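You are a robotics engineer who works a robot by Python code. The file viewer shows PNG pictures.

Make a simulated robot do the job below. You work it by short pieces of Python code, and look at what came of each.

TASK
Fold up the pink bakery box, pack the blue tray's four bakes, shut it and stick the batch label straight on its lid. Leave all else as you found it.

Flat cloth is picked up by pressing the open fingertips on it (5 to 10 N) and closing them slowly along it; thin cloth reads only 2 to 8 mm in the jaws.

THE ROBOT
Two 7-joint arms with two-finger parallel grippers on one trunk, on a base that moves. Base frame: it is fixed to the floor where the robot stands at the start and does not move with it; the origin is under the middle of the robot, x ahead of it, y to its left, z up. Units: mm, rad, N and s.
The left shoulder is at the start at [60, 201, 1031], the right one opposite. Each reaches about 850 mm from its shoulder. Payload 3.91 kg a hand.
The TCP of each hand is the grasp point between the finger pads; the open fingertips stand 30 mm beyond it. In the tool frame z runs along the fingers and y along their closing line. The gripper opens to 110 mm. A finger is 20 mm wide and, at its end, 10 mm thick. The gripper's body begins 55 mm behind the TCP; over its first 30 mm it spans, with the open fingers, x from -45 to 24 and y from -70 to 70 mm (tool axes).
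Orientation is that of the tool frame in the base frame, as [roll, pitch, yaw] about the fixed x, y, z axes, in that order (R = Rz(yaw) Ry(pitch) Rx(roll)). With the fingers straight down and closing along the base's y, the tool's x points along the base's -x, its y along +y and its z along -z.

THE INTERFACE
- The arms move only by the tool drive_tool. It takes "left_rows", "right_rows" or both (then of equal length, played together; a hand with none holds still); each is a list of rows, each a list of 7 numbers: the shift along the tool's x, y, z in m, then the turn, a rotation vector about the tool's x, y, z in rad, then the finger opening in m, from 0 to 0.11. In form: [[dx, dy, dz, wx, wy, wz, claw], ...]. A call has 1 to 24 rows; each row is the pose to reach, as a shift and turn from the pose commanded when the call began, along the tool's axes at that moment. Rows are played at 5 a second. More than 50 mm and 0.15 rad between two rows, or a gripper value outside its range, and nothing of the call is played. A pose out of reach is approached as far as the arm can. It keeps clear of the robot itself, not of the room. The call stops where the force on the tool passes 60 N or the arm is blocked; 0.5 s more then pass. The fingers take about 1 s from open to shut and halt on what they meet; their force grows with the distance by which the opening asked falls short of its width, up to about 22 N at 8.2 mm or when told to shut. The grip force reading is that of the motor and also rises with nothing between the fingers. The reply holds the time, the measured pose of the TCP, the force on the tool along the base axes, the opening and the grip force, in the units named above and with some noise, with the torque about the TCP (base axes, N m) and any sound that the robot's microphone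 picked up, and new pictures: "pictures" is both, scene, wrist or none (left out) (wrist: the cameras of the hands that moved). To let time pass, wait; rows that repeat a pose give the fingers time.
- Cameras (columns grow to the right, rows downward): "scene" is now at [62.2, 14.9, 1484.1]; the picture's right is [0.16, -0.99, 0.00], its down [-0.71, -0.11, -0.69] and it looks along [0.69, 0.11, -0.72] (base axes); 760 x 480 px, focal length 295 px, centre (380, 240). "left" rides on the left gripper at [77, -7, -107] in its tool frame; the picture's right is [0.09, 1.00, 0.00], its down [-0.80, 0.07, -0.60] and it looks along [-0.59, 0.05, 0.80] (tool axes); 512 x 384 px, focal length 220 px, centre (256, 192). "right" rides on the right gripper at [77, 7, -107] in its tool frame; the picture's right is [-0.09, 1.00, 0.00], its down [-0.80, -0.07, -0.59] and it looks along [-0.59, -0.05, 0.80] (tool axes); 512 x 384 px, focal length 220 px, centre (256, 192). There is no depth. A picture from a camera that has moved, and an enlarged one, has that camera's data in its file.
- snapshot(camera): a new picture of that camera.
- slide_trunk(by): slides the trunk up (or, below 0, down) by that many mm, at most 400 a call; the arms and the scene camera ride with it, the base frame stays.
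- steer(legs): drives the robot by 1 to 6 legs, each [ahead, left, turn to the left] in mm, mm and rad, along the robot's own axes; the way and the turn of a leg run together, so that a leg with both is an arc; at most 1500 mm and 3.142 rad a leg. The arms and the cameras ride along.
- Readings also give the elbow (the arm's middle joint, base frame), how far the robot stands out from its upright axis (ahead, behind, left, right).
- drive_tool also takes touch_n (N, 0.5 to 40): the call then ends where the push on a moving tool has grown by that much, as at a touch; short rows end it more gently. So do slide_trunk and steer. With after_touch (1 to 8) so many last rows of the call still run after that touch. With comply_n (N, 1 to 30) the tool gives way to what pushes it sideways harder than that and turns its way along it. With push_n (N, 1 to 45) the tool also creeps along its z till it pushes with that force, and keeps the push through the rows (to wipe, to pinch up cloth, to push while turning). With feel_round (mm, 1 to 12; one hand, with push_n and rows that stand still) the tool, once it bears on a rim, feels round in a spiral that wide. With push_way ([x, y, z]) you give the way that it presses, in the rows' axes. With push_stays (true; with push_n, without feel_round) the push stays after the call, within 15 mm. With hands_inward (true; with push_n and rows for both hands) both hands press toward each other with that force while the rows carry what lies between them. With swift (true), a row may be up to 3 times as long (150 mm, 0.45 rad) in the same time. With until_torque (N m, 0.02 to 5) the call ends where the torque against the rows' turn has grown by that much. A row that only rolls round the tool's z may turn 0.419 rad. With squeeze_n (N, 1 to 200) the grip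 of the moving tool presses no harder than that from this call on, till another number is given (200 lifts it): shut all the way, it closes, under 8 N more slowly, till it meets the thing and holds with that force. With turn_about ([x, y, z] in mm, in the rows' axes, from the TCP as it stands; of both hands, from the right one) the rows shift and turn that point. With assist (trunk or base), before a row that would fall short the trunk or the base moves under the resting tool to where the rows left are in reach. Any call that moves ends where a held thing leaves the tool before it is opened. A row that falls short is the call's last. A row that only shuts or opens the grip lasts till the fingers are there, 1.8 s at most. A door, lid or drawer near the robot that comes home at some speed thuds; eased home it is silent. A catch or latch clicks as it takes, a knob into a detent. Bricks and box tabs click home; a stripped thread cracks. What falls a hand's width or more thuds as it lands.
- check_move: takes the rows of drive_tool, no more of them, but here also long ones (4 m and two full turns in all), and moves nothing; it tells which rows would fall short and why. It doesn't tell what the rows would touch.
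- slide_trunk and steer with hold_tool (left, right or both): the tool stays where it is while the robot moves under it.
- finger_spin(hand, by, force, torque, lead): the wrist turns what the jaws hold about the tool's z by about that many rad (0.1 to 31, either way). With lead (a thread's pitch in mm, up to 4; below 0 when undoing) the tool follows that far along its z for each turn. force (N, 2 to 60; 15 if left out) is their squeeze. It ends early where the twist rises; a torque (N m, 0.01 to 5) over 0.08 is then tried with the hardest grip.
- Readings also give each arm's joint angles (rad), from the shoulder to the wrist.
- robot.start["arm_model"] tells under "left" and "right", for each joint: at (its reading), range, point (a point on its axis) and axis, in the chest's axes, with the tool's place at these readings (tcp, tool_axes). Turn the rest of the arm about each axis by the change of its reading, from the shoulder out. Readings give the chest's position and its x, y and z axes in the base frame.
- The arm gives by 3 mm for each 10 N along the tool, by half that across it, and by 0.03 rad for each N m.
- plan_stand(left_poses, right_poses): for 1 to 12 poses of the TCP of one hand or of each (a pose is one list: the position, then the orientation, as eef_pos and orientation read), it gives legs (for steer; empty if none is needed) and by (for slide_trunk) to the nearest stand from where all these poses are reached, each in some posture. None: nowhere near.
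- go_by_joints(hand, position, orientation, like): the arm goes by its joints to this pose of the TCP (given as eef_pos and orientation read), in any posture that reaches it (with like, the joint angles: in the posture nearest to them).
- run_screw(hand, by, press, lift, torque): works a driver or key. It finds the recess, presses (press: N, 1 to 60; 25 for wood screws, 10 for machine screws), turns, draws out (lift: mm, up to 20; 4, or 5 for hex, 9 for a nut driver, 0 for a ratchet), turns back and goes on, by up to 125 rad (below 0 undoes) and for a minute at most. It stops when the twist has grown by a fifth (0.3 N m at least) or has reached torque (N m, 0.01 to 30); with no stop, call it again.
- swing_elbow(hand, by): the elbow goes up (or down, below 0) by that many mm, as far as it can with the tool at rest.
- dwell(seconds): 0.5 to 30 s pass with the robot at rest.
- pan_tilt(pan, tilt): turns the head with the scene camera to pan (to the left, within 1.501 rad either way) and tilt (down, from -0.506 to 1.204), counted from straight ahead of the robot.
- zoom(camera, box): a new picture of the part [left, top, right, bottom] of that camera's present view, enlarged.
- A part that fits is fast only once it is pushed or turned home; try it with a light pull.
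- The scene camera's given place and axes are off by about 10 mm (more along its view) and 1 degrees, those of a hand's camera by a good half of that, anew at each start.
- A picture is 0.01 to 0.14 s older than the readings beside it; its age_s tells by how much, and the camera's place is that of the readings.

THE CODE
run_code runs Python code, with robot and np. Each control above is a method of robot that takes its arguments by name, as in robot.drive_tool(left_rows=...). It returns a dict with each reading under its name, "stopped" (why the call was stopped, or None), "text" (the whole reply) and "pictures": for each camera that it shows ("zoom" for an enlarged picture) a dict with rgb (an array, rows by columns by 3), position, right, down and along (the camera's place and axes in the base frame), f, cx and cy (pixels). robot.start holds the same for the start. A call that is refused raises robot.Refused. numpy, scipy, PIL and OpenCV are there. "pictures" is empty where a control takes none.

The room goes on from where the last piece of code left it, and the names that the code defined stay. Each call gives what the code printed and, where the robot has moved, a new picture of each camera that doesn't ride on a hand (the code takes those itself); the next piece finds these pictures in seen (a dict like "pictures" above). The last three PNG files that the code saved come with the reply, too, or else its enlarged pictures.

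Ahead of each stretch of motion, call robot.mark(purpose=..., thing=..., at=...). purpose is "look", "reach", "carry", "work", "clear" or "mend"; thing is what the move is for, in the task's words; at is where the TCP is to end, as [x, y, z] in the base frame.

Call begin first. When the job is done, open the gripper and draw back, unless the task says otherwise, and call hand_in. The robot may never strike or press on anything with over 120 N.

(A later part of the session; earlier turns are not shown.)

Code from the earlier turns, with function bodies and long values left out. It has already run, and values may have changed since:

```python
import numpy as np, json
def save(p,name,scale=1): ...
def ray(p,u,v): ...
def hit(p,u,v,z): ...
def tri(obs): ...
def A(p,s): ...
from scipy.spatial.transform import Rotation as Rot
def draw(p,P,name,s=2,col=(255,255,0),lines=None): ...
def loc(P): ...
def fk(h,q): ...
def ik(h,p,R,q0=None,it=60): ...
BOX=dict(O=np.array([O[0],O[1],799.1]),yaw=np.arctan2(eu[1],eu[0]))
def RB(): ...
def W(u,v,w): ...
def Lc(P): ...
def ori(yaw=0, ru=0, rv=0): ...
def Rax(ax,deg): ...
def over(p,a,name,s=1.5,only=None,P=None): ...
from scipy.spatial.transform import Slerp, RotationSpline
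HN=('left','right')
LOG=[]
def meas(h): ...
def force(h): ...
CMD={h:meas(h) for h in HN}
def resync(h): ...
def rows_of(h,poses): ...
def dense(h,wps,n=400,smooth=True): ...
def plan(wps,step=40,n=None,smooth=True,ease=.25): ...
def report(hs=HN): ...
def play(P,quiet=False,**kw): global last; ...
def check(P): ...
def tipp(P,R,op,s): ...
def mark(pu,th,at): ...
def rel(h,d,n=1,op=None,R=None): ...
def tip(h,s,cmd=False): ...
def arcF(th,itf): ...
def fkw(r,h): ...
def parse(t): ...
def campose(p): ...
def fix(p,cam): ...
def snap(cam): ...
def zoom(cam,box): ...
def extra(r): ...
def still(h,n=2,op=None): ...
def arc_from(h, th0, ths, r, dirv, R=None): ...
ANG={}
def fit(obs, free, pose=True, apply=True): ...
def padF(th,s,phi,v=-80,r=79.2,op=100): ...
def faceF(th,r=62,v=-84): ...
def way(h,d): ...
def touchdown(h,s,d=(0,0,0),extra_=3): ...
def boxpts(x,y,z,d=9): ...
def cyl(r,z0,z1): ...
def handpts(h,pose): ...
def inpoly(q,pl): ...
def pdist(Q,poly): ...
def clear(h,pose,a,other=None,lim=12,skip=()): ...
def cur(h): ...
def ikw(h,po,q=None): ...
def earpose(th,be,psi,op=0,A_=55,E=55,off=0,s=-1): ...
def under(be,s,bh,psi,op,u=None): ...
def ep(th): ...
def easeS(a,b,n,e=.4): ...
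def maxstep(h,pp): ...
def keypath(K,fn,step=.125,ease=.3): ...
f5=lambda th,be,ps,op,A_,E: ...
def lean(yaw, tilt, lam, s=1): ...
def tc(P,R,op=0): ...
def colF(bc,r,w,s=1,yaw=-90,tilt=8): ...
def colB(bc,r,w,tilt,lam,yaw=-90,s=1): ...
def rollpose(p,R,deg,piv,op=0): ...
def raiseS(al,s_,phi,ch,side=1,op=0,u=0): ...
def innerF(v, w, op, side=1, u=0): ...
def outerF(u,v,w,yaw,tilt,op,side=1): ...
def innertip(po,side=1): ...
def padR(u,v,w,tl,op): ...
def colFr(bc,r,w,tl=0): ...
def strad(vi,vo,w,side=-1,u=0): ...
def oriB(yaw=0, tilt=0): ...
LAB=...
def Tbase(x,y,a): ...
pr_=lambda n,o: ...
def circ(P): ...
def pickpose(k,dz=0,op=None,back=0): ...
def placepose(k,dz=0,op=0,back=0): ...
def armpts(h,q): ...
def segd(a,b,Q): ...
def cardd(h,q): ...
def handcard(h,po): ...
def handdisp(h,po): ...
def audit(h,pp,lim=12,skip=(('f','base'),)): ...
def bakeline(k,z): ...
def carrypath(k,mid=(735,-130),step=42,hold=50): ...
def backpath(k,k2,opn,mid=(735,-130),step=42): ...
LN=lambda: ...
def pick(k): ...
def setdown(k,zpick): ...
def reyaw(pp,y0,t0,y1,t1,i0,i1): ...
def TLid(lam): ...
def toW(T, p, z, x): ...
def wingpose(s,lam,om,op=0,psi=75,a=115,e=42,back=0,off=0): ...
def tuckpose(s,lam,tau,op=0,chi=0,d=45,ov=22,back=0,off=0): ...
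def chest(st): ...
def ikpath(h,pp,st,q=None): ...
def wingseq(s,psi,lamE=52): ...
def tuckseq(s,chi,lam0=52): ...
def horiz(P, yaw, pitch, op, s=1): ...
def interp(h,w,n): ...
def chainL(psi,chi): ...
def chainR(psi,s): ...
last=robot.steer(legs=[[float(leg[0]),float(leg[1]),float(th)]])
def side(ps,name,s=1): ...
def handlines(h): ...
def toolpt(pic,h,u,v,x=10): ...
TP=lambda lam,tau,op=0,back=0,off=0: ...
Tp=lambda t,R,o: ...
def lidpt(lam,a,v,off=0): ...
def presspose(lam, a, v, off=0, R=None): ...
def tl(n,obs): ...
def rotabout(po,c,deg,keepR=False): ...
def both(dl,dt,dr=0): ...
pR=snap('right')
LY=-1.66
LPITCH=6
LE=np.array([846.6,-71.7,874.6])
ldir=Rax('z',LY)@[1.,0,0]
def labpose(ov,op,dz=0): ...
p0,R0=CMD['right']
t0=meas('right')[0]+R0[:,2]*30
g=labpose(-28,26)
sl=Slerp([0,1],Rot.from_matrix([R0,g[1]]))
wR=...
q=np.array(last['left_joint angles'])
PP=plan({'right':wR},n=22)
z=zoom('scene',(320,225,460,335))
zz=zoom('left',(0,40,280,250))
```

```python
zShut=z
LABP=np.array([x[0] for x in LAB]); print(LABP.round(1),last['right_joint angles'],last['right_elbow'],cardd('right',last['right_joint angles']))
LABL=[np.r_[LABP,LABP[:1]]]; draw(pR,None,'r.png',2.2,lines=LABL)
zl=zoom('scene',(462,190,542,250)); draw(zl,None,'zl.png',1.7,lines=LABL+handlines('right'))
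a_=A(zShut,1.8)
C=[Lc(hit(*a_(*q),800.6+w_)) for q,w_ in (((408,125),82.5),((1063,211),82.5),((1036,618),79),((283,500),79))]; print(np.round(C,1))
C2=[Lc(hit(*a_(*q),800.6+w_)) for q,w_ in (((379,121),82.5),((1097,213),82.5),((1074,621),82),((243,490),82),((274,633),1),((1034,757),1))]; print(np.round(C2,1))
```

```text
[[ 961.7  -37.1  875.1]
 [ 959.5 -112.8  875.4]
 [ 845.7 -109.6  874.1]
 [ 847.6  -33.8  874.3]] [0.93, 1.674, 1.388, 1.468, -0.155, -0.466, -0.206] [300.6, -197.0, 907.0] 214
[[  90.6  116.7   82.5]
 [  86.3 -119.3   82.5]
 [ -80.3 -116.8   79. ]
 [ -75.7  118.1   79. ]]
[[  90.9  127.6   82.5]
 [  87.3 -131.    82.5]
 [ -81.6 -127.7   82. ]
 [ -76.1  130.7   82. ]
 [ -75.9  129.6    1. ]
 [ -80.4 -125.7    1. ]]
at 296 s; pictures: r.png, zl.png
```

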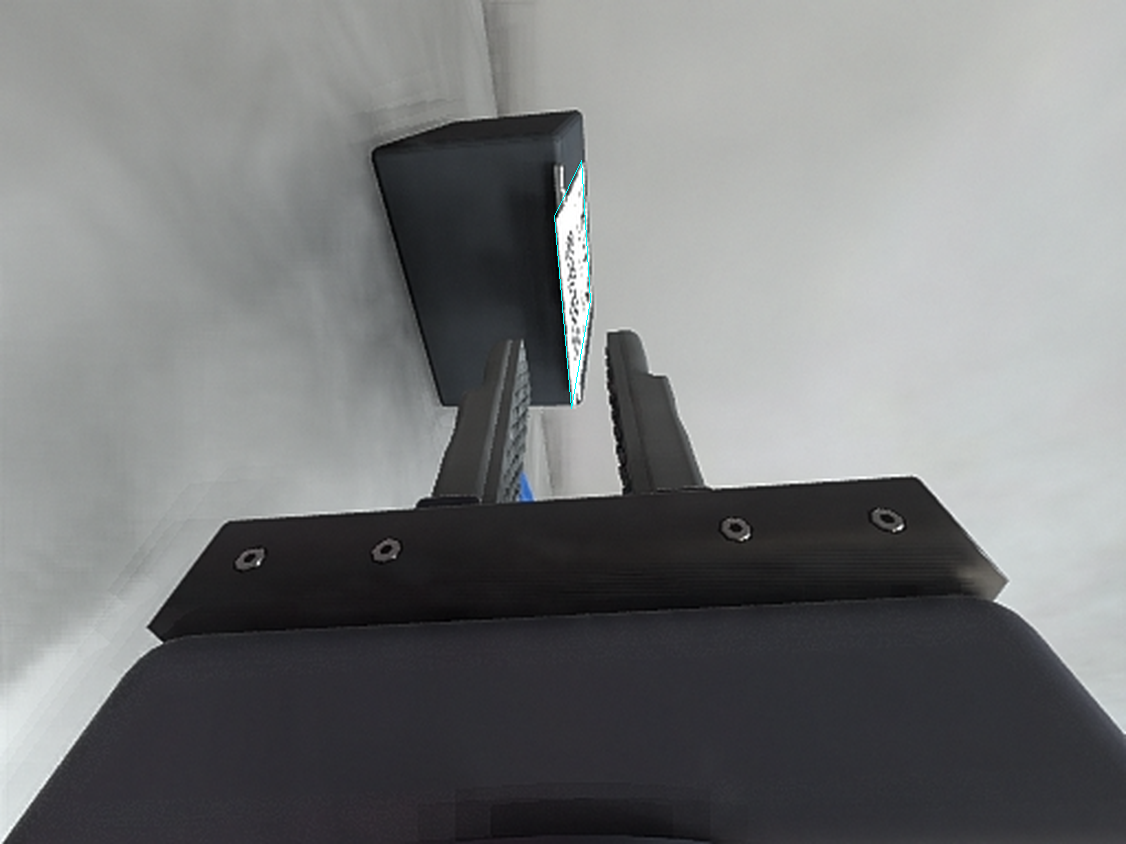

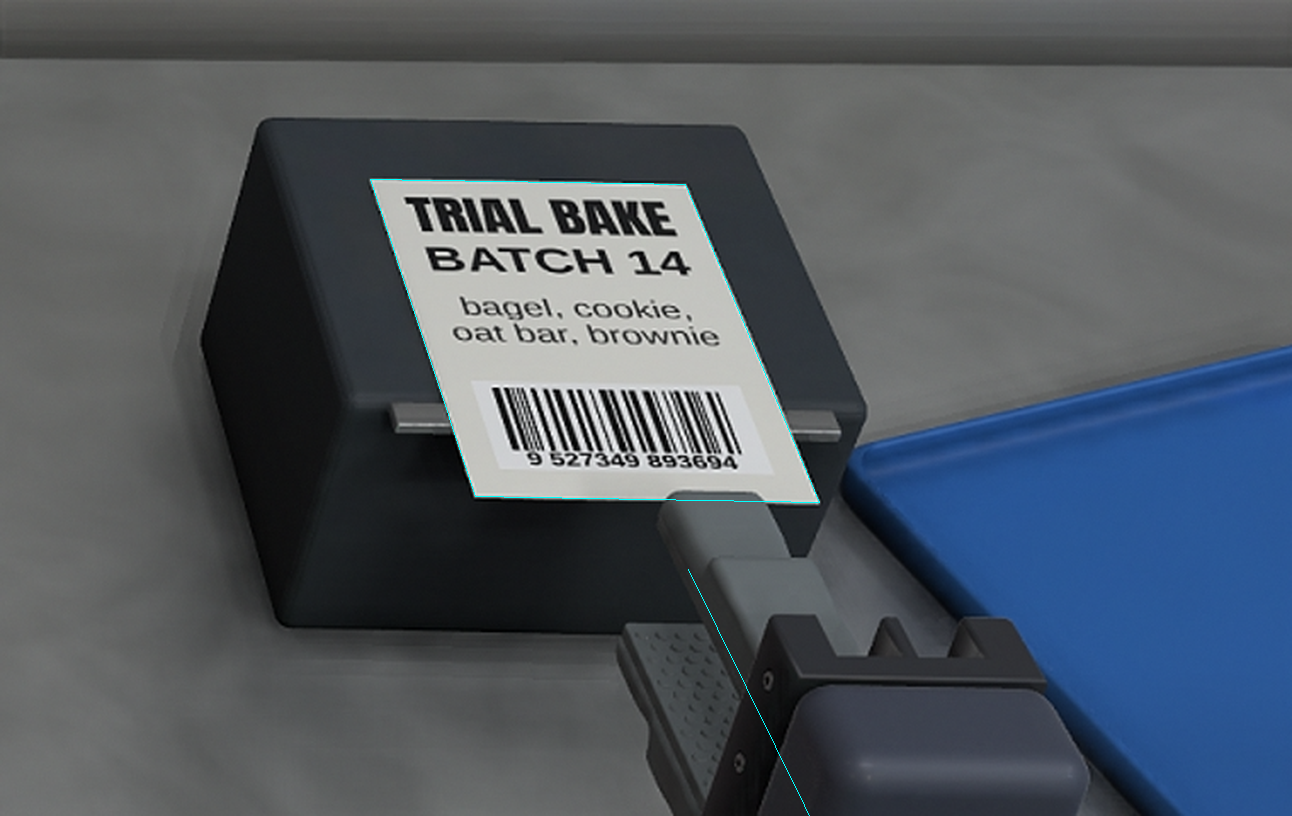

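```python
LE[2]=874.2
resync('right'); PP=plan({'right':[labpose(19,18)]},n=4,ease=.4)
play(PP,pictures='none'); e=labpose(19,0)[0]-meas('right')[0]; print('err',e.round(1))
p0,R0=CMD['right']; fixd=e*[0,0,1] if abs(e[2])>.8 else 0*e
play({'right':[(p0+fixd,R0,0)]*(2 if fixd.any() else 1)},pictures='none',squeeze_n=200)
pR=snap('right'); zr=zoom('right',(180,50,340,240)); save(zr,'r.png',2); zl=zoom('scene',(462,190,542,250)); draw(zl,None,'zl.png',1.7,lines=LABL)
```

```text
t 298.0 stopped: None
  | stops so far: 1
  right loc [ 219.  -310.6   74.7] F [-0.3  0.4 -0.4] T [-0.01 -0.03  0.  ] op 18.5 g 0.0 cmd-meas [1.7 1.6 1.1]
err [1.9 1.3 1.1]
t 299.1 stopped: None
  | stops so far: 1
  right loc [ 220.1 -309.6   79.7] F [-0.  -0.6  6. ] T [-0.04 -0.32  0.05] op 0.2 g 21.1 cmd-meas [ 0.5  0.6 -2.8]
at 299 s; pictures: scene, r.png, zl.png
```

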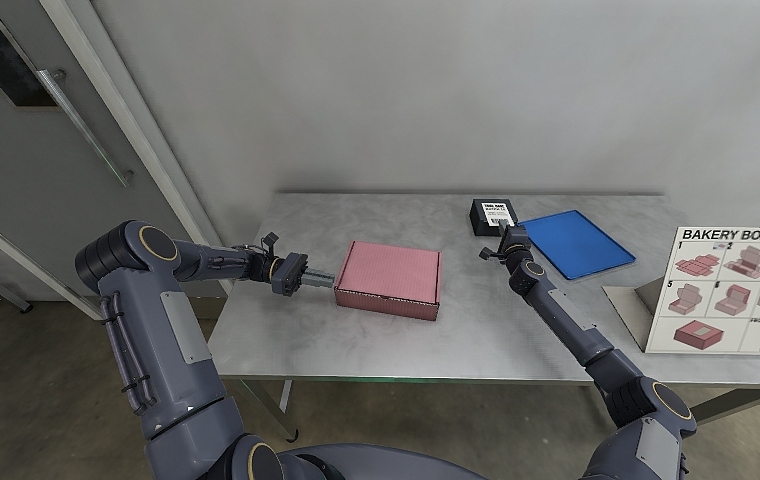

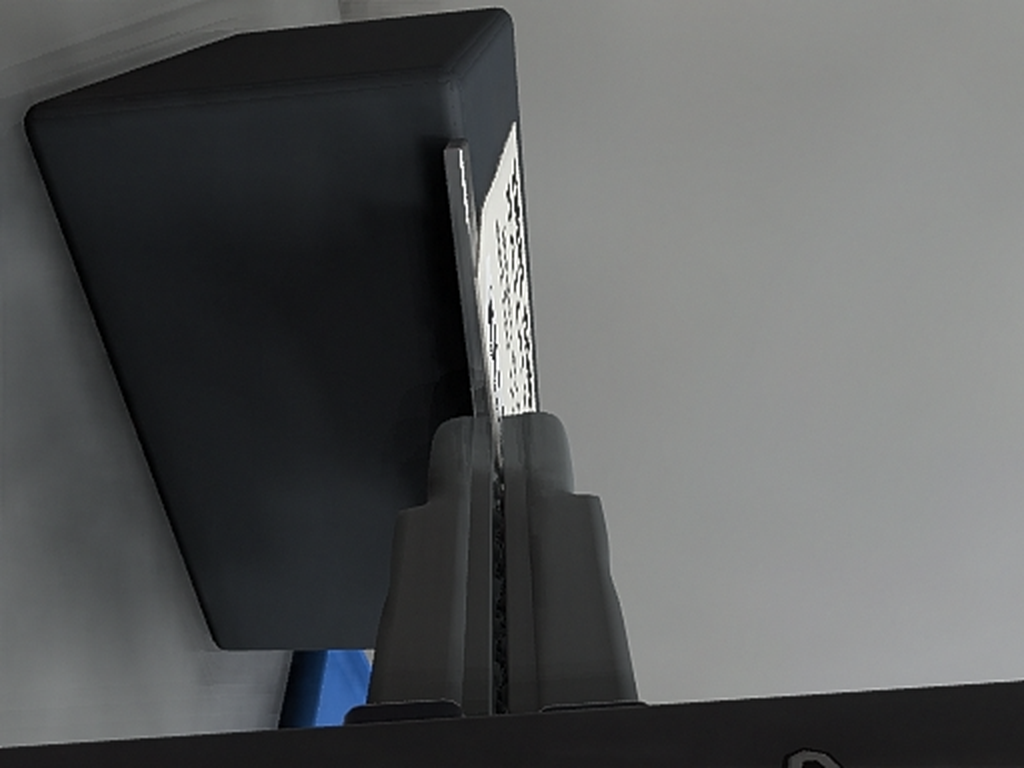

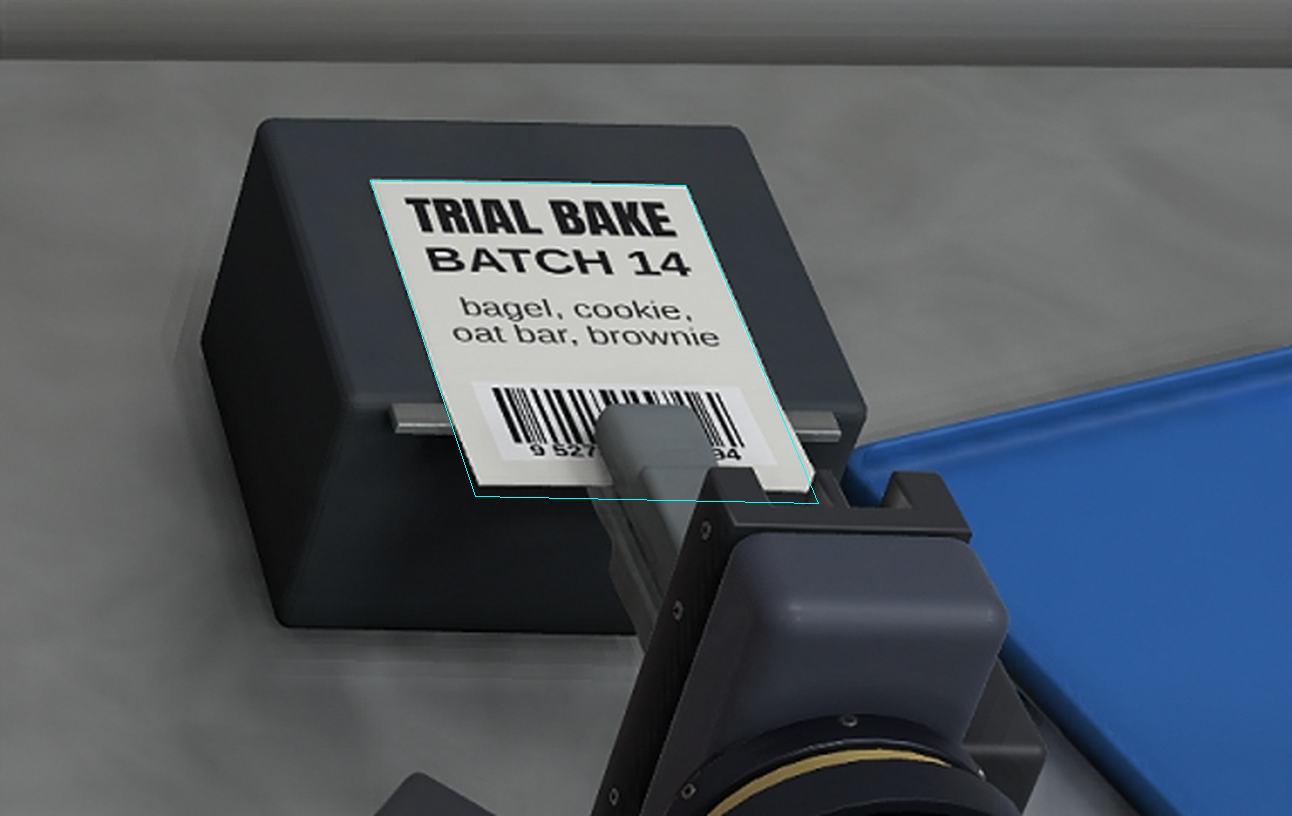

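```python
pG,RG=meas('right')
p0,R0=CMD['right']
PP={'right':[(p0+ldir*(-dx)+[0,0,dz],R0,0) for dx,dz in ((0,4),(0.5,8.5),(1,13),(2,17.5),(3.5,22),(5,26))]}
mark('carry','batch label',W(-60,0,100)); play(PP,pictures='none',touch_n=14)
zr=zoom('right',(130,30,340,240)); save(zr,'r.png',2); zl=zoom('scene',(462,185,542,245)); draw(zl,None,'zl.png',1.7,lines=LABL)
```

```text
t 300.6 stopped: None
  | stops so far: 1
  right loc [ 213.9 -310.3  100.7] F [ 0.4 -0.7 -0.4] T [-0.01 -0.02 -0.01] op 0.2 g 20.8 cmd-meas [1.7 0.6 2.2]
at 301 s; pictures: scene, r.png, zl.png
```

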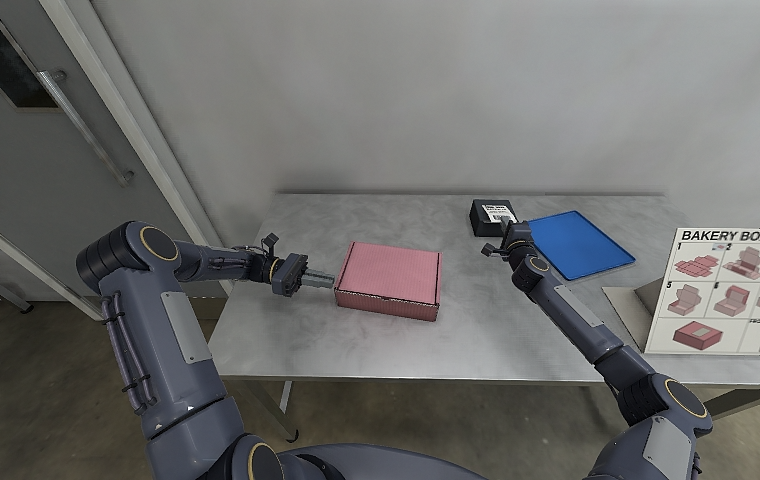

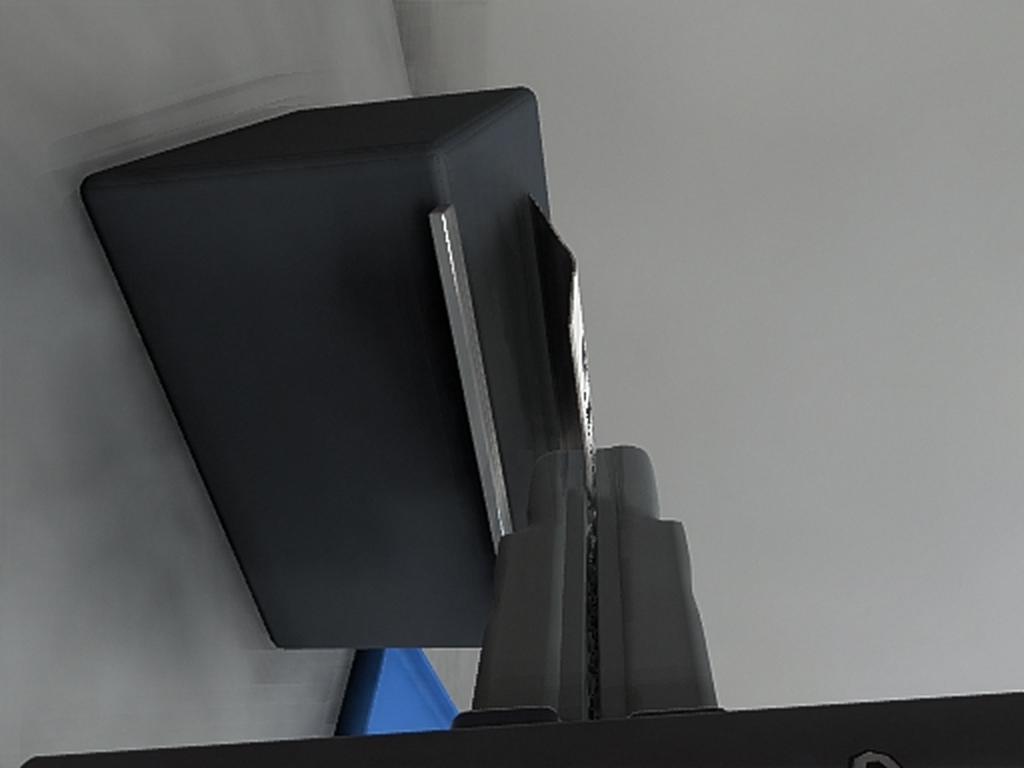

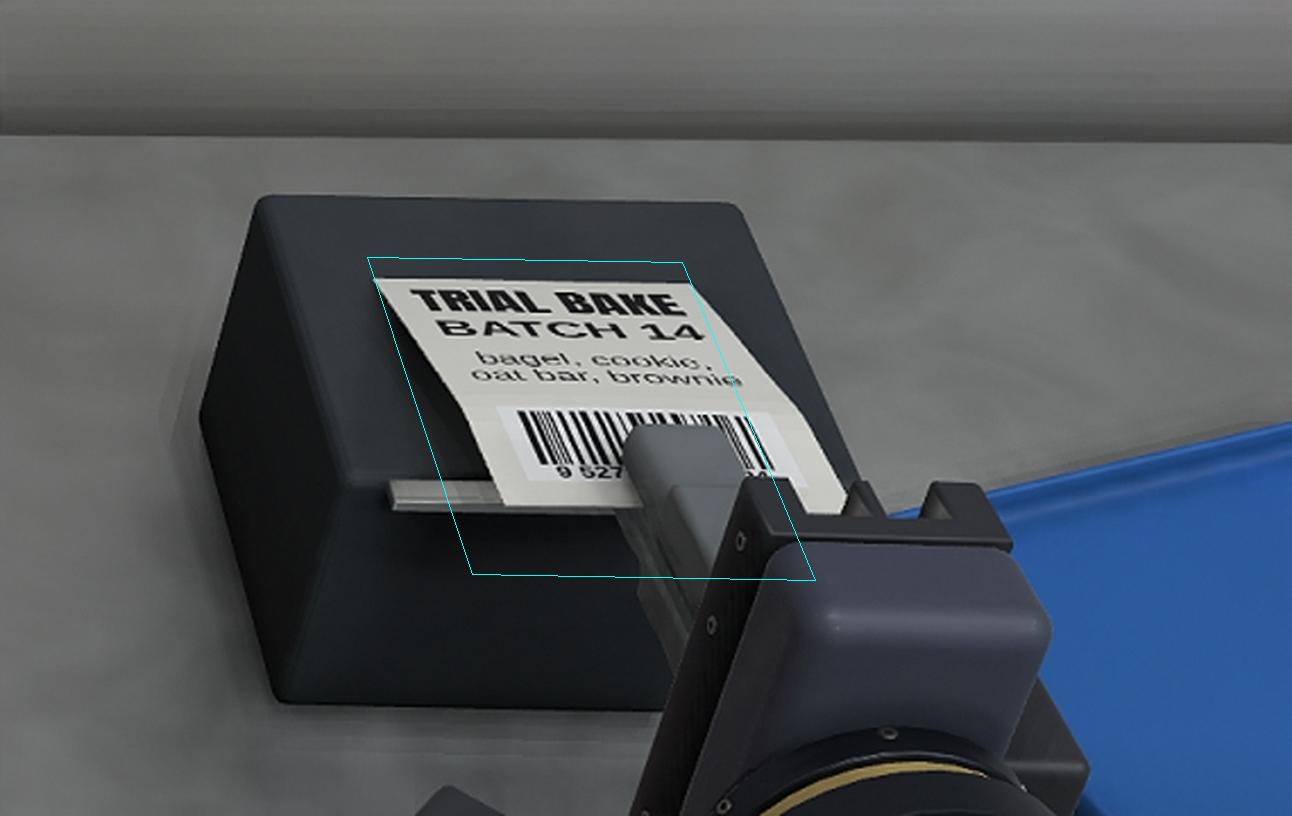

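```python
p0,R0=CMD['right']
PP=plan({'right':[(p0+[-8,2,25],R0,0),(p0+[-35,25,55],R0,0)]},n=5)
play(PP,pictures='none')
zr=zoom('right',(130,30,340,240)); save(zr,'r.png',2); zl=zoom('scene',(462,185,542,245)); save(zl,'zl.png',1.7); print(last['right_joint angles'],last['right_elbow'])
```

```text
t 302.6 stopped: None
  | stops so far: 1
  right loc [ 177.9 -291.6  157.3] F [ 0.2 -0.6  0.2] T [ 0.01 -0.03 -0.01] op 0.2 g 21.3 cmd-meas [-0.7  1.   0.6]
[0.841, 1.508, 1.388, 1.536, 0.049, -0.597, -0.223] [323.4, -200.1, 965.9]
at 303 s; pictures: scene, r.png, zl.png
```

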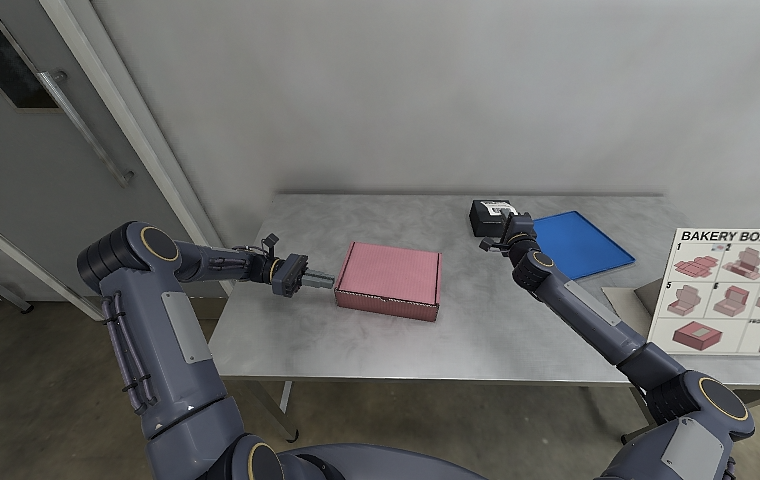

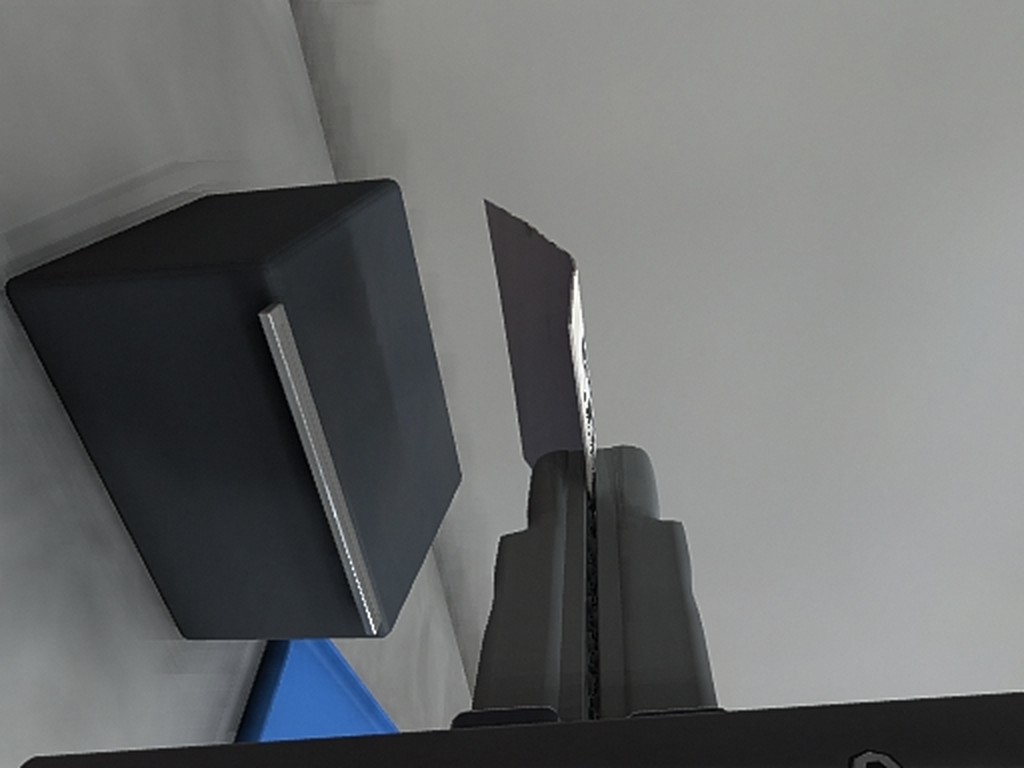

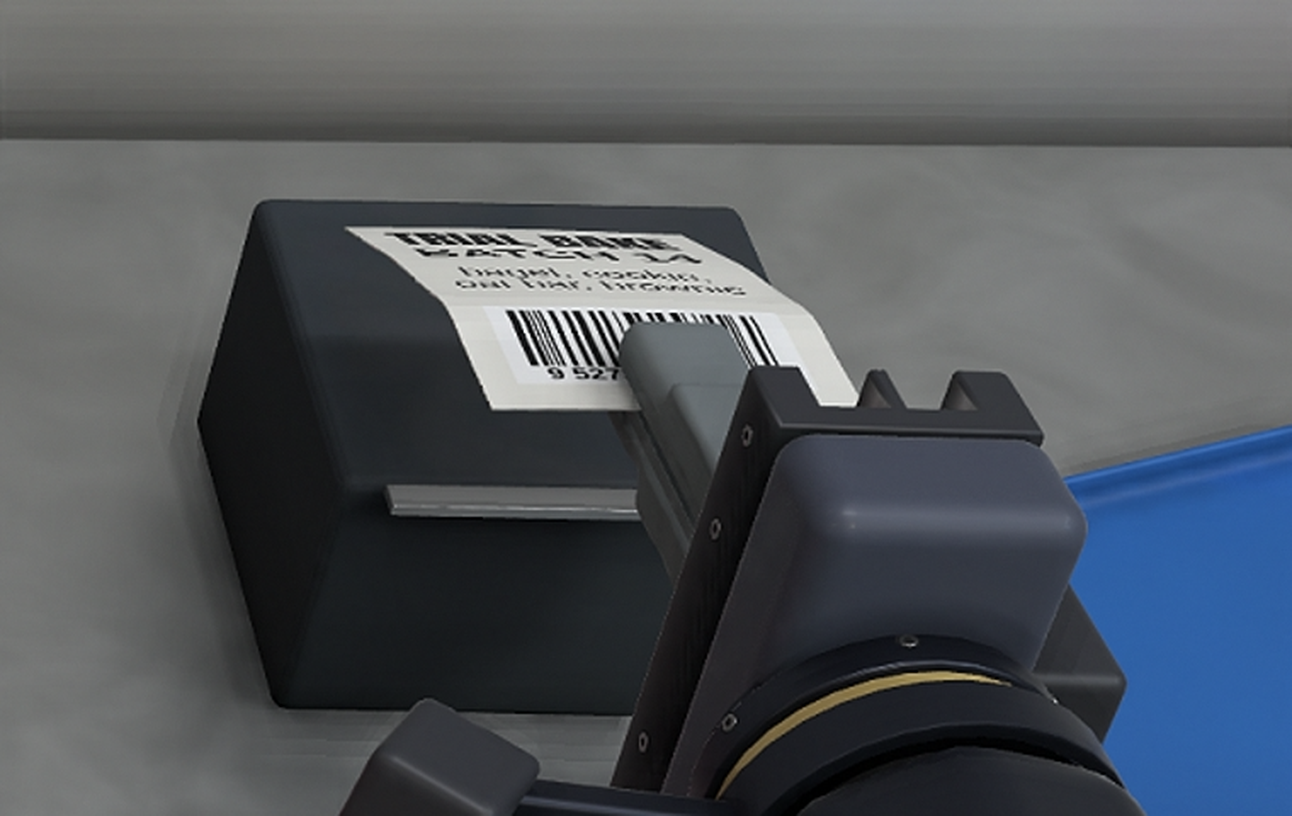

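```python
pm,Rm0=meas('right'); s_=A(zl,1.7); r_=A(zr,2); TF=lambda P_:(Rm0.T@(np.asarray(P_)-pm)).round(1)
for n,o in (('far L',[s_(345,227),r_(485,199)]),('hinge L',[s_(440,299),r_(575,262)]),('far R',[s_(680,233),r_(529,468)]),('near L',[s_(491,409),r_(569,326)])):
    P_,e=tri(o); print(n,TF(P_),e)
def onplane(q):
    d_=ray(*q); n=Rm0[:,1]; return q[0]['position']+d_*((pm-q[0]['position'])@n)/(d_@n)
for n,q in (('near L',(491,409)),('near mid',(630,411)),('near R part',(850,414)),('hinge L',(440,299)),('hinge R',(800,303)),('right edge',(855,390))): print(n,TF(onplane(s_(*q))))
print('at pinch',[(RG.T@(x-pG)).round(1) for x in LABP], Rm0[:,1].round(2))
```

```text
far L [ 39.4 -25.  121.4] [0.8, 0.8]
hinge L [39.3 -0.6 52.2] [1.4, 1.4]
far R [-35.4 -22.7 116.8] [2.1, 2.1]
near L [39.8 -0.7 10.7] [0.6, 0.6]
near L [40.9 -0.   9.8]
near mid [12.9 -0.  10.3]
near R part [-31.3   0.   11.3]
hinge L [41.3  0.  51.1]
hinge R [-34.1   0.   53.1]
right edge [-35.1  -0.   20.2]
at pinch [array([ 38.9,   5.9, 125.3]), array([-36.8,   6.4, 125.6]), array([-37.3,  -5. ,  12.4]), array([38.5, -5.1, 11.7])] [ 0.1  -0.01  0.99]
at 303 s; pictures: none, as the robot has not moved
```

```python
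BOX['O']=W(5.2,-0.3,0); BOX['yaw']+=np.radians(-1.0); by=np.degrees(BOX['yaw'])
lidw=lambda u:80.6+u*0.025
def laypose(phi,th,lift=0,op=0,du=0,dv=0,dyaw=0):
    # far edge of the label at u=57 on the lid, its far part at phi to the lid, hand pitched by th
    ph=np.radians(phi); t=np.radians(th)
    hu,hw=57-72*np.cos(ph),lidw(57)+.3+72*np.sin(ph)
    R_=horiz([0,0,0],by+dyaw,th,op,1)[1]
    H_=W(hu+du,dv,hw+lift); return (H_-R_[:,2]*52-R_[:,0]*1.3,R_,op)
PL=ori(90,-14,0)
def lpress(u,v,off,op=0,R=None):
    R=PL if R is None else R; low=min((R@np.array([sx*8.5,sy*(8.5+op/2),0]))[2] for sx in(1,-1) for sy in(1,-1)); return tc((u,v,lidw(u)+off-low),R,op)
resync('right'); resync('left')
g=laypose(25.5,6,lift=14); p0,R0=CMD['right']
wR=[(W(40,-215,178),horiz([0,0,0],-5,6,0,1)[1],0),(g[0]+RB()@[4,-70,40],g[1],0),(g[0]+RB()@[0,-8,18],g[1],0),g]
wL=[tc((-72,150,125),CMD['left'][1],6),tc((-20,125,150),Slerp([0,1],Rot.from_matrix([CMD['left'][1],PL]))(.6).as_matrix(),0),lpress(25,72,55)]
PP=plan({'right':wR,'left':wL},n=18)
for h in PP:
    q=None; E=0; el=[]
    for po in PP[h]: q,e,er,_=ikw(h,po,q); E=max(E,e); el.append(armpts(h,q)[3].round(0).tolist())
    print(h,E,maxstep(h,PP[h]),el[::4],el[-1],q.round(2))
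an=dict(ANG)
for i in range(len(PP['left'])):
    c1=clear('right',PP['right'][i],an,other=PP['left'][i],lim=25); c2=clear('left',PP['left'][i],an,lim=15)
    if c1 or c2: print(i,c1,c2)
check(PP)
check({'right':PP['right'][2::3]+[laypose(12,15),laypose(0,24),laypose(0,24)],'left':PP['left'][2::3]+[lpress(25,72,55),lpress(25,30,30),lpress(22,0,0)]})
print(clear('right',laypose(0,24),an,other=lpress(22,0,0),lim=12))
```

```text
right 0.006138336292871509 (np.float64(29.128533263468576), 0.015130540680708139) [[318.0, -205.0, 966.0], [305.0, -213.0, 962.0], [349.0, -177.0, 947.0], [427.0, -76.0, 935.0], [452.0, 1.0, 925.0]] [450.0, 6.0, 917.0] [ 0.18  1.88  1.2   1.93 -0.26 -1.88 -0.09]
left 0.005172306618348117 (np.float64(17.37503604539896), 0.09550212828868385) [[456.0, 652.0, 1165.0], [447.0, 631.0, 1204.0], [435.0, 589.0, 1248.0], [433.0, 532.0, 1273.0], [432.0, 443.0, 1280.0]] [431.0, 423.0, 1278.0] [-0.39  0.84 -0.58  1.18 -2.81 -1.23 -1.73]
18 rows; every row is in reach
9 rows; every row is in reach
[('f+', 'L', 11), ('f-', 'L', 2)]
at 303 s; pictures: scene
```

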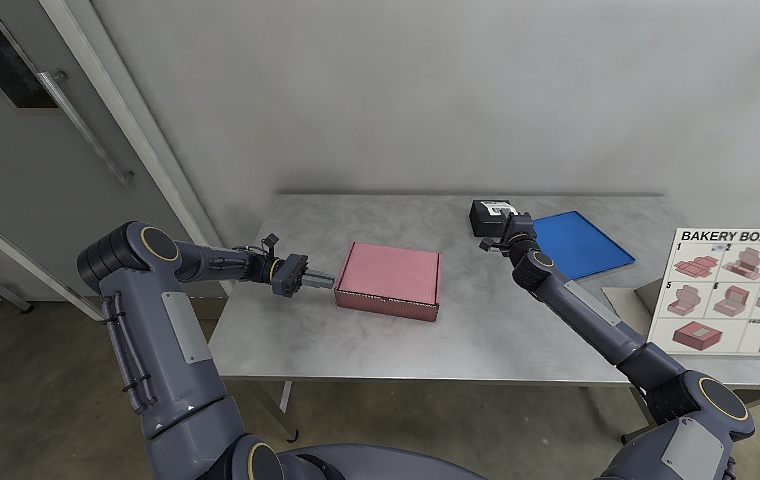

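```python
def swing(h,q,dz):
    q=np.array(q,float); p_,R_,_=fk(h,q); z0=armpts(h,q)[3][2]
    for k in range(400):
        pp,RR,Js=fk(h,q); J=np.array([np.r_[np.cross(a,pp-o)/300,a] for a,o in Js]).T; n=np.linalg.svd(J)[2][-1]
        if armpts(h,q+.01*n)[3][2]<armpts(h,q)[3][2]: n=-n
        q=ik(h,p_,R_,q+.02*n)[0]
        if armpts(h,q)[3][2]-z0>=dz: break
    return q
tail=[laypose(25.5,6),laypose(12,15),laypose(0,24)]
for dz in (0,80,150,220):
    q=swing('right',last['right_joint angles'],dz) if dz else np.array(last['right_joint angles']); el=[]
    for po in PP['right']+tail: q,e,er,_=ikw('right',po,q); el.append(armpts('right',q)[3].round(0).tolist()+[round(q[5],2)])
    print(dz,el[0],el[9],el[17],el[18],el[-1],q.round(2))
```

```text
0 [318.0, -205.0, 966.0, np.float64(-0.65)] [370.0, -157.0, 943.0, np.float64(-1.53)] [450.0, 6.0, 917.0, np.float64(-1.88)] [447.0, 5.0, 910.0, np.float64(-1.87)] [444.0, 13.0, 898.0, np.float64(-1.9)] [ 0.19  1.94  1.37  1.92  0.01 -1.9  -0.18]
80 [328.0, -206.0, 1052.0, np.float64(-0.65)] [384.0, -159.0, 1060.0, np.float64(-1.53)] [472.0, 12.0, 1010.0, np.float64(-1.91)] [471.0, 13.0, 1002.0, np.float64(-1.91)] [468.0, 2.0, 991.0, np.float64(-1.85)] [ 0.1   1.67  1.16  1.92  0.3  -1.85  0.14]
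150 [343.0, -180.0, 1126.0, np.float64(-0.69)] [387.0, -123.0, 1155.0, np.float64(-1.49)] [472.0, 38.0, 1088.0, np.float64(-1.87)] [474.0, 41.0, 1079.0, np.float64(-1.87)] [470.0, 16.0, 1078.0, np.float64(-1.73)] [-0.03  1.44  0.95  1.92  0.54 -1.73  0.41]
220 [366.0, -118.0, 1196.0, np.float64(-0.75)] [378.0, -46.0, 1241.0, np.float64(-1.41)] [448.0, 93.0, 1173.0, np.float64(-1.73)] [452.0, 97.0, 1162.0, np.float64(-1.74)] [447.0, 63.0, 1176.0, np.float64(-1.51)] [-0.27  1.2   0.63  1.92  0.78 -1.51  0.69]
at 303 s; pictures: none, as the robot has not moved
```

```python
mark('carry','batch label',laypose(0,24)[0])
last=robot.swing_elbow(hand='right',by=150); LOG.append(last['text']); resync('right'); resync('left'); print(last['stopped'],last['right_elbow'],last['right_joint angles'],last['right_opening'])
PP=plan({'right':wR,'left':wL},n=18)
q=None; el=[]
for po in PP['right']+tail: q,e,er,_=ikw('right',po,q); el.append(armpts('right',q)[3][2])
print(min(el)); check(PP)
if min(el)>1000:
    play(PP,pictures='none'); print(last['right_elbow'],last['left_elbow'],last['right_joint angles'])
z=zoom('scene',(320,215,460,325)); pL=snap('left'); zr=zoom('right',(100,20,360,240))
TGT=[[W(u,v,lidw(u)) for u,v in((57,38),(57,-38),(-57,-38),(-57,38),(57,38))],[W(u,v,lidw(u)) for u,v in((83,117.7),(83,-117.7),(-83,-117.7),(-83,117.7),(83,117.7))]]
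draw(z,None,'z.png',1.8,lines=TGT); draw(pL,None,'l.png',2.2,lines=TGT); draw(zr,None,'r.png',2,lines=TGT)
```

```text
None [346.2, -179.4, 1111.5] [0.634, 1.11, 0.819, 1.536, -0.19, -0.635, 0.634] 0.2
1070.6715238891923
18 rows; every row is in reach
t 308.9 stopped: None
  | stops so far: 1
  right loc [-60.1  -1.2 134.1] F [ 0.5 -0.5  0. ] T [ 0.03  0.01 -0.03] op 0.2 g 20.6 cmd-meas [ 0.4 -0.1 -1.3]
  left loc [ 23.6  81.2 166.1] F [ 0.5 -0.5  1.2] T [-0.01  0.02 -0.02] op 0.0 g 16.9 cmd-meas [ 1.4 -1.9  1.3]
[468.4, 38.7, 1088.3] [422.4, 401.2, 1277.7] [-0.105, 1.422, 0.81, 1.934, 0.298, -1.871, 0.499]
at 309 s; pictures: scene, z.png, l.png, r.png
```

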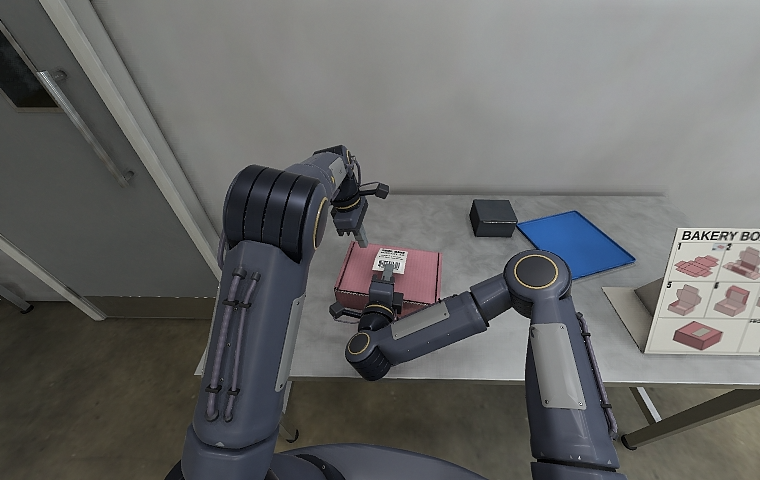

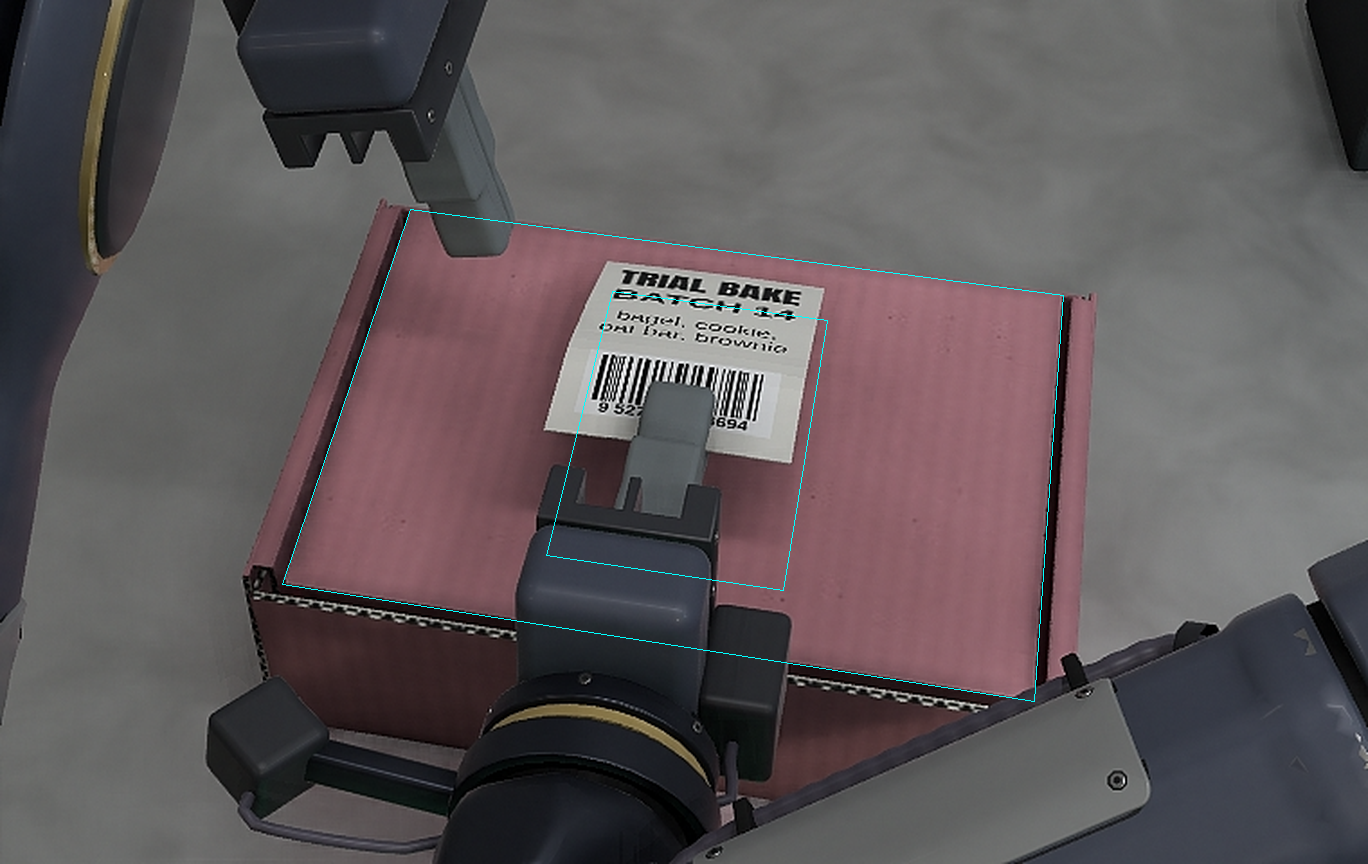

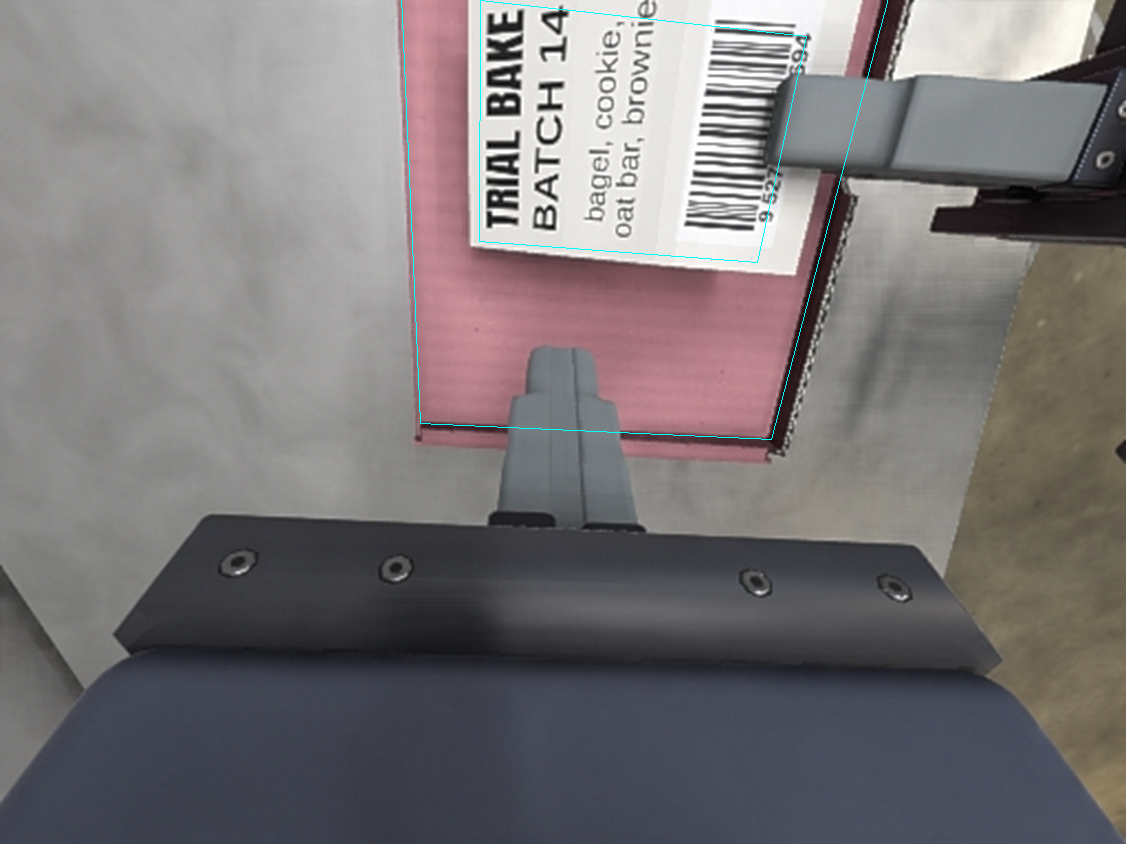

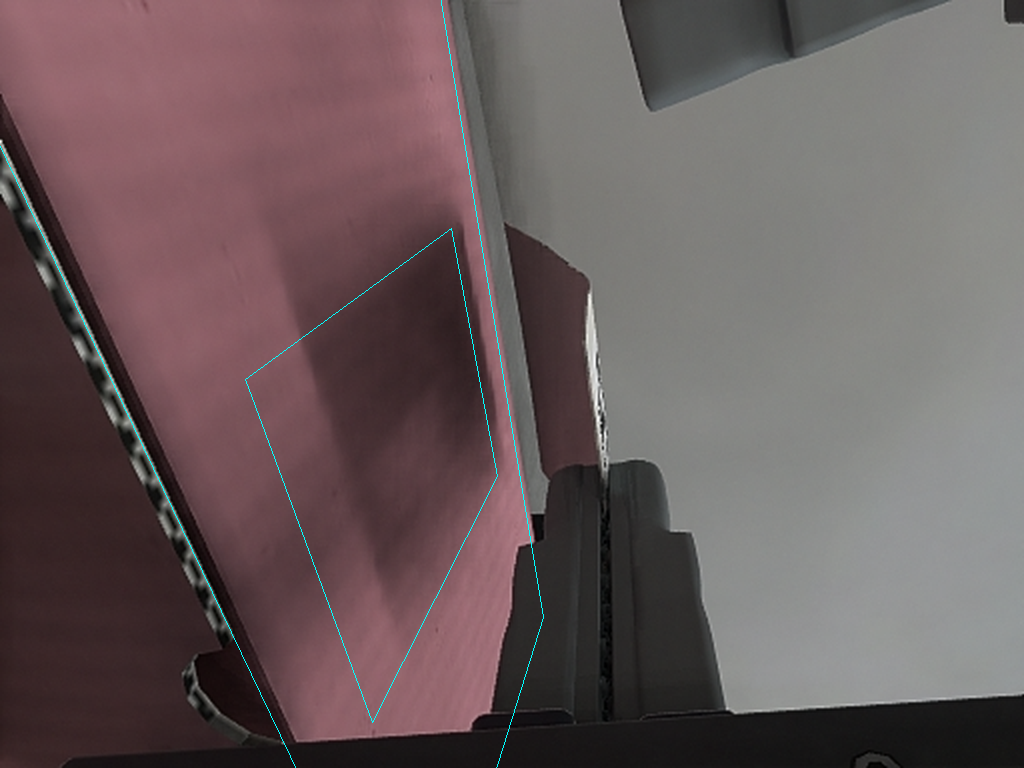

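```python
s_=A(z,1.8); l_=A(pL,2.2); r_=A(zr,2)
fl=tl('far L',[s_(607,262),l_(470,246),r_(505,224)]); nl=tl('near L',[s_(544,430),l_(795,274)])
fr=Lc(hit(*s_(825,289),800.6+fl[2])); nr=Lc(hit(*s_(792,463),800.6+nl[2])); fl2=Lc(hit(*s_(607,262),800.6+fl[2])); nl2=Lc(hit(*s_(544,430),800.6+nl[2]))
print(fl2.round(1),fr.round(1),nl2.round(1),nr.round(1))
ang=lambda a,b:np.degrees(np.arctan2(b[1]-a[1],b[0]-a[0])).round(2)
print('left side',ang(nl,fl),ang(nl2,fl2),'right side',ang(nr,fr),'far',ang(fr,fl2)-90,'near',ang(nr,nl2)-90)
print('L cam far edge',ang(Lc(hit(*l_(469,0),800.6+fl[2])),Lc(hit(*l_(470,246),800.6+fl[2])))-90,'lid back edge',ang(Lc(hit(*l_(400,0),883.2)),Lc(hit(*l_(418,423),883.2)))-90,'lid left edge',ang(Lc(hit(*l_(772,438),879.2)),Lc(hit(*l_(421,423),883.2))))
Rr_=meas('right')[1]; print('hand yaw',ang([0,0],Rr_[:,2]@RB()),'roll',np.degrees(Rr_[2,0]).round(2),'pitch',np.degrees(-Rr_[2,2]).round(2))
```

```text
far L [57.7 39.  96.7] [1.1, 0.7, 1.1]
near L [-48.2  38.8 130.5] [0.6, 0.6]
[56.9 39.9 96.7] [ 57.8 -36.1  96.7] [-48.2  39.4 130.5] [-47.2 -36.8 130.5]
left side 0.12 0.29 right side 0.38 far 0.6899999999999977 near 0.7399999999999949
L cam far edge 0.20000000000000284 lid back edge -0.1700000000000017 lid left edge 0.19
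hand yaw 0.11 roll -0.17 pitch 6.07
at 309 s; pictures: none, as the robot has not moved
```

```python
resync('right'); resync('left')
LP=lambda phi,th,lift=0,op=0:laypose(phi,th,lift,op,du=-.4,dv=-1.2,dyaw=-.35)
Rr=[LP(25.5,6,10),LP(25.5,6,4),LP(25,6.3,0)]+[LP(25-25.7*x,6.3+18.7*x) for x in easeS(0,1,8,.3)]
Lr=plan({'left':[lpress(24,35,52),lpress(24,5,30),lpress(24,0,12)]},n=len(Rr))['left']
PP={'right':Rr,'left':Lr}; print([maxstep(h,PP[h]) for h in HN]); check(PP)
print([round(Lc(a[0]+a[1][:,2]*30)[2]-(Lc(b_[0]+b_[1][:,2]*52)[2]),0) for a,b_ in zip(Lr,Rr)])
play(PP,pictures='none'); print(last['right_elbow'])
z=zoom('scene',(320,215,460,325)); pL=snap('left'); zr=zoom('right',(100,20,360,240))
draw(z,None,'z.png',1.8,lines=TGT); draw(pL,None,'l.png',2.2,lines=TGT); draw(zr,None,'r.png',2,lines=TGT)
```

```text
[(np.float64(10.855958767642296), 0.0018637820005225553), (np.float64(6.0), 0.05181615193885781)]
11 rows; every row is in reach
[np.float64(14.0), np.float64(19.0), np.float64(24.0), np.float64(26.0), np.float64(28.0), np.float64(28.0), np.float64(26.0), np.float64(24.0), np.float64(21.0), np.float64(17.0), np.float64(14.0)]
t 312.2 stopped: None
  | stops so far: 1
  right loc [-63.2  -3.6 102.8] F [-0.4  0.9  1.5] T [ 0.01 -0.08  0.02] op 0.2 g 21.3 cmd-meas [0.7 1.3 0.6]
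  left loc [ 23.8   7.2 125. ] F [ 0.1  0.1 -0.4] T [ 0.03 -0.    0.  ] op 0.0 g 17.2 cmd-meas [ 0.2  0.1 -0.6]
[467.2, 15.0, 1082.4]
at 312 s; pictures: scene, z.png, l.png, r.png
```

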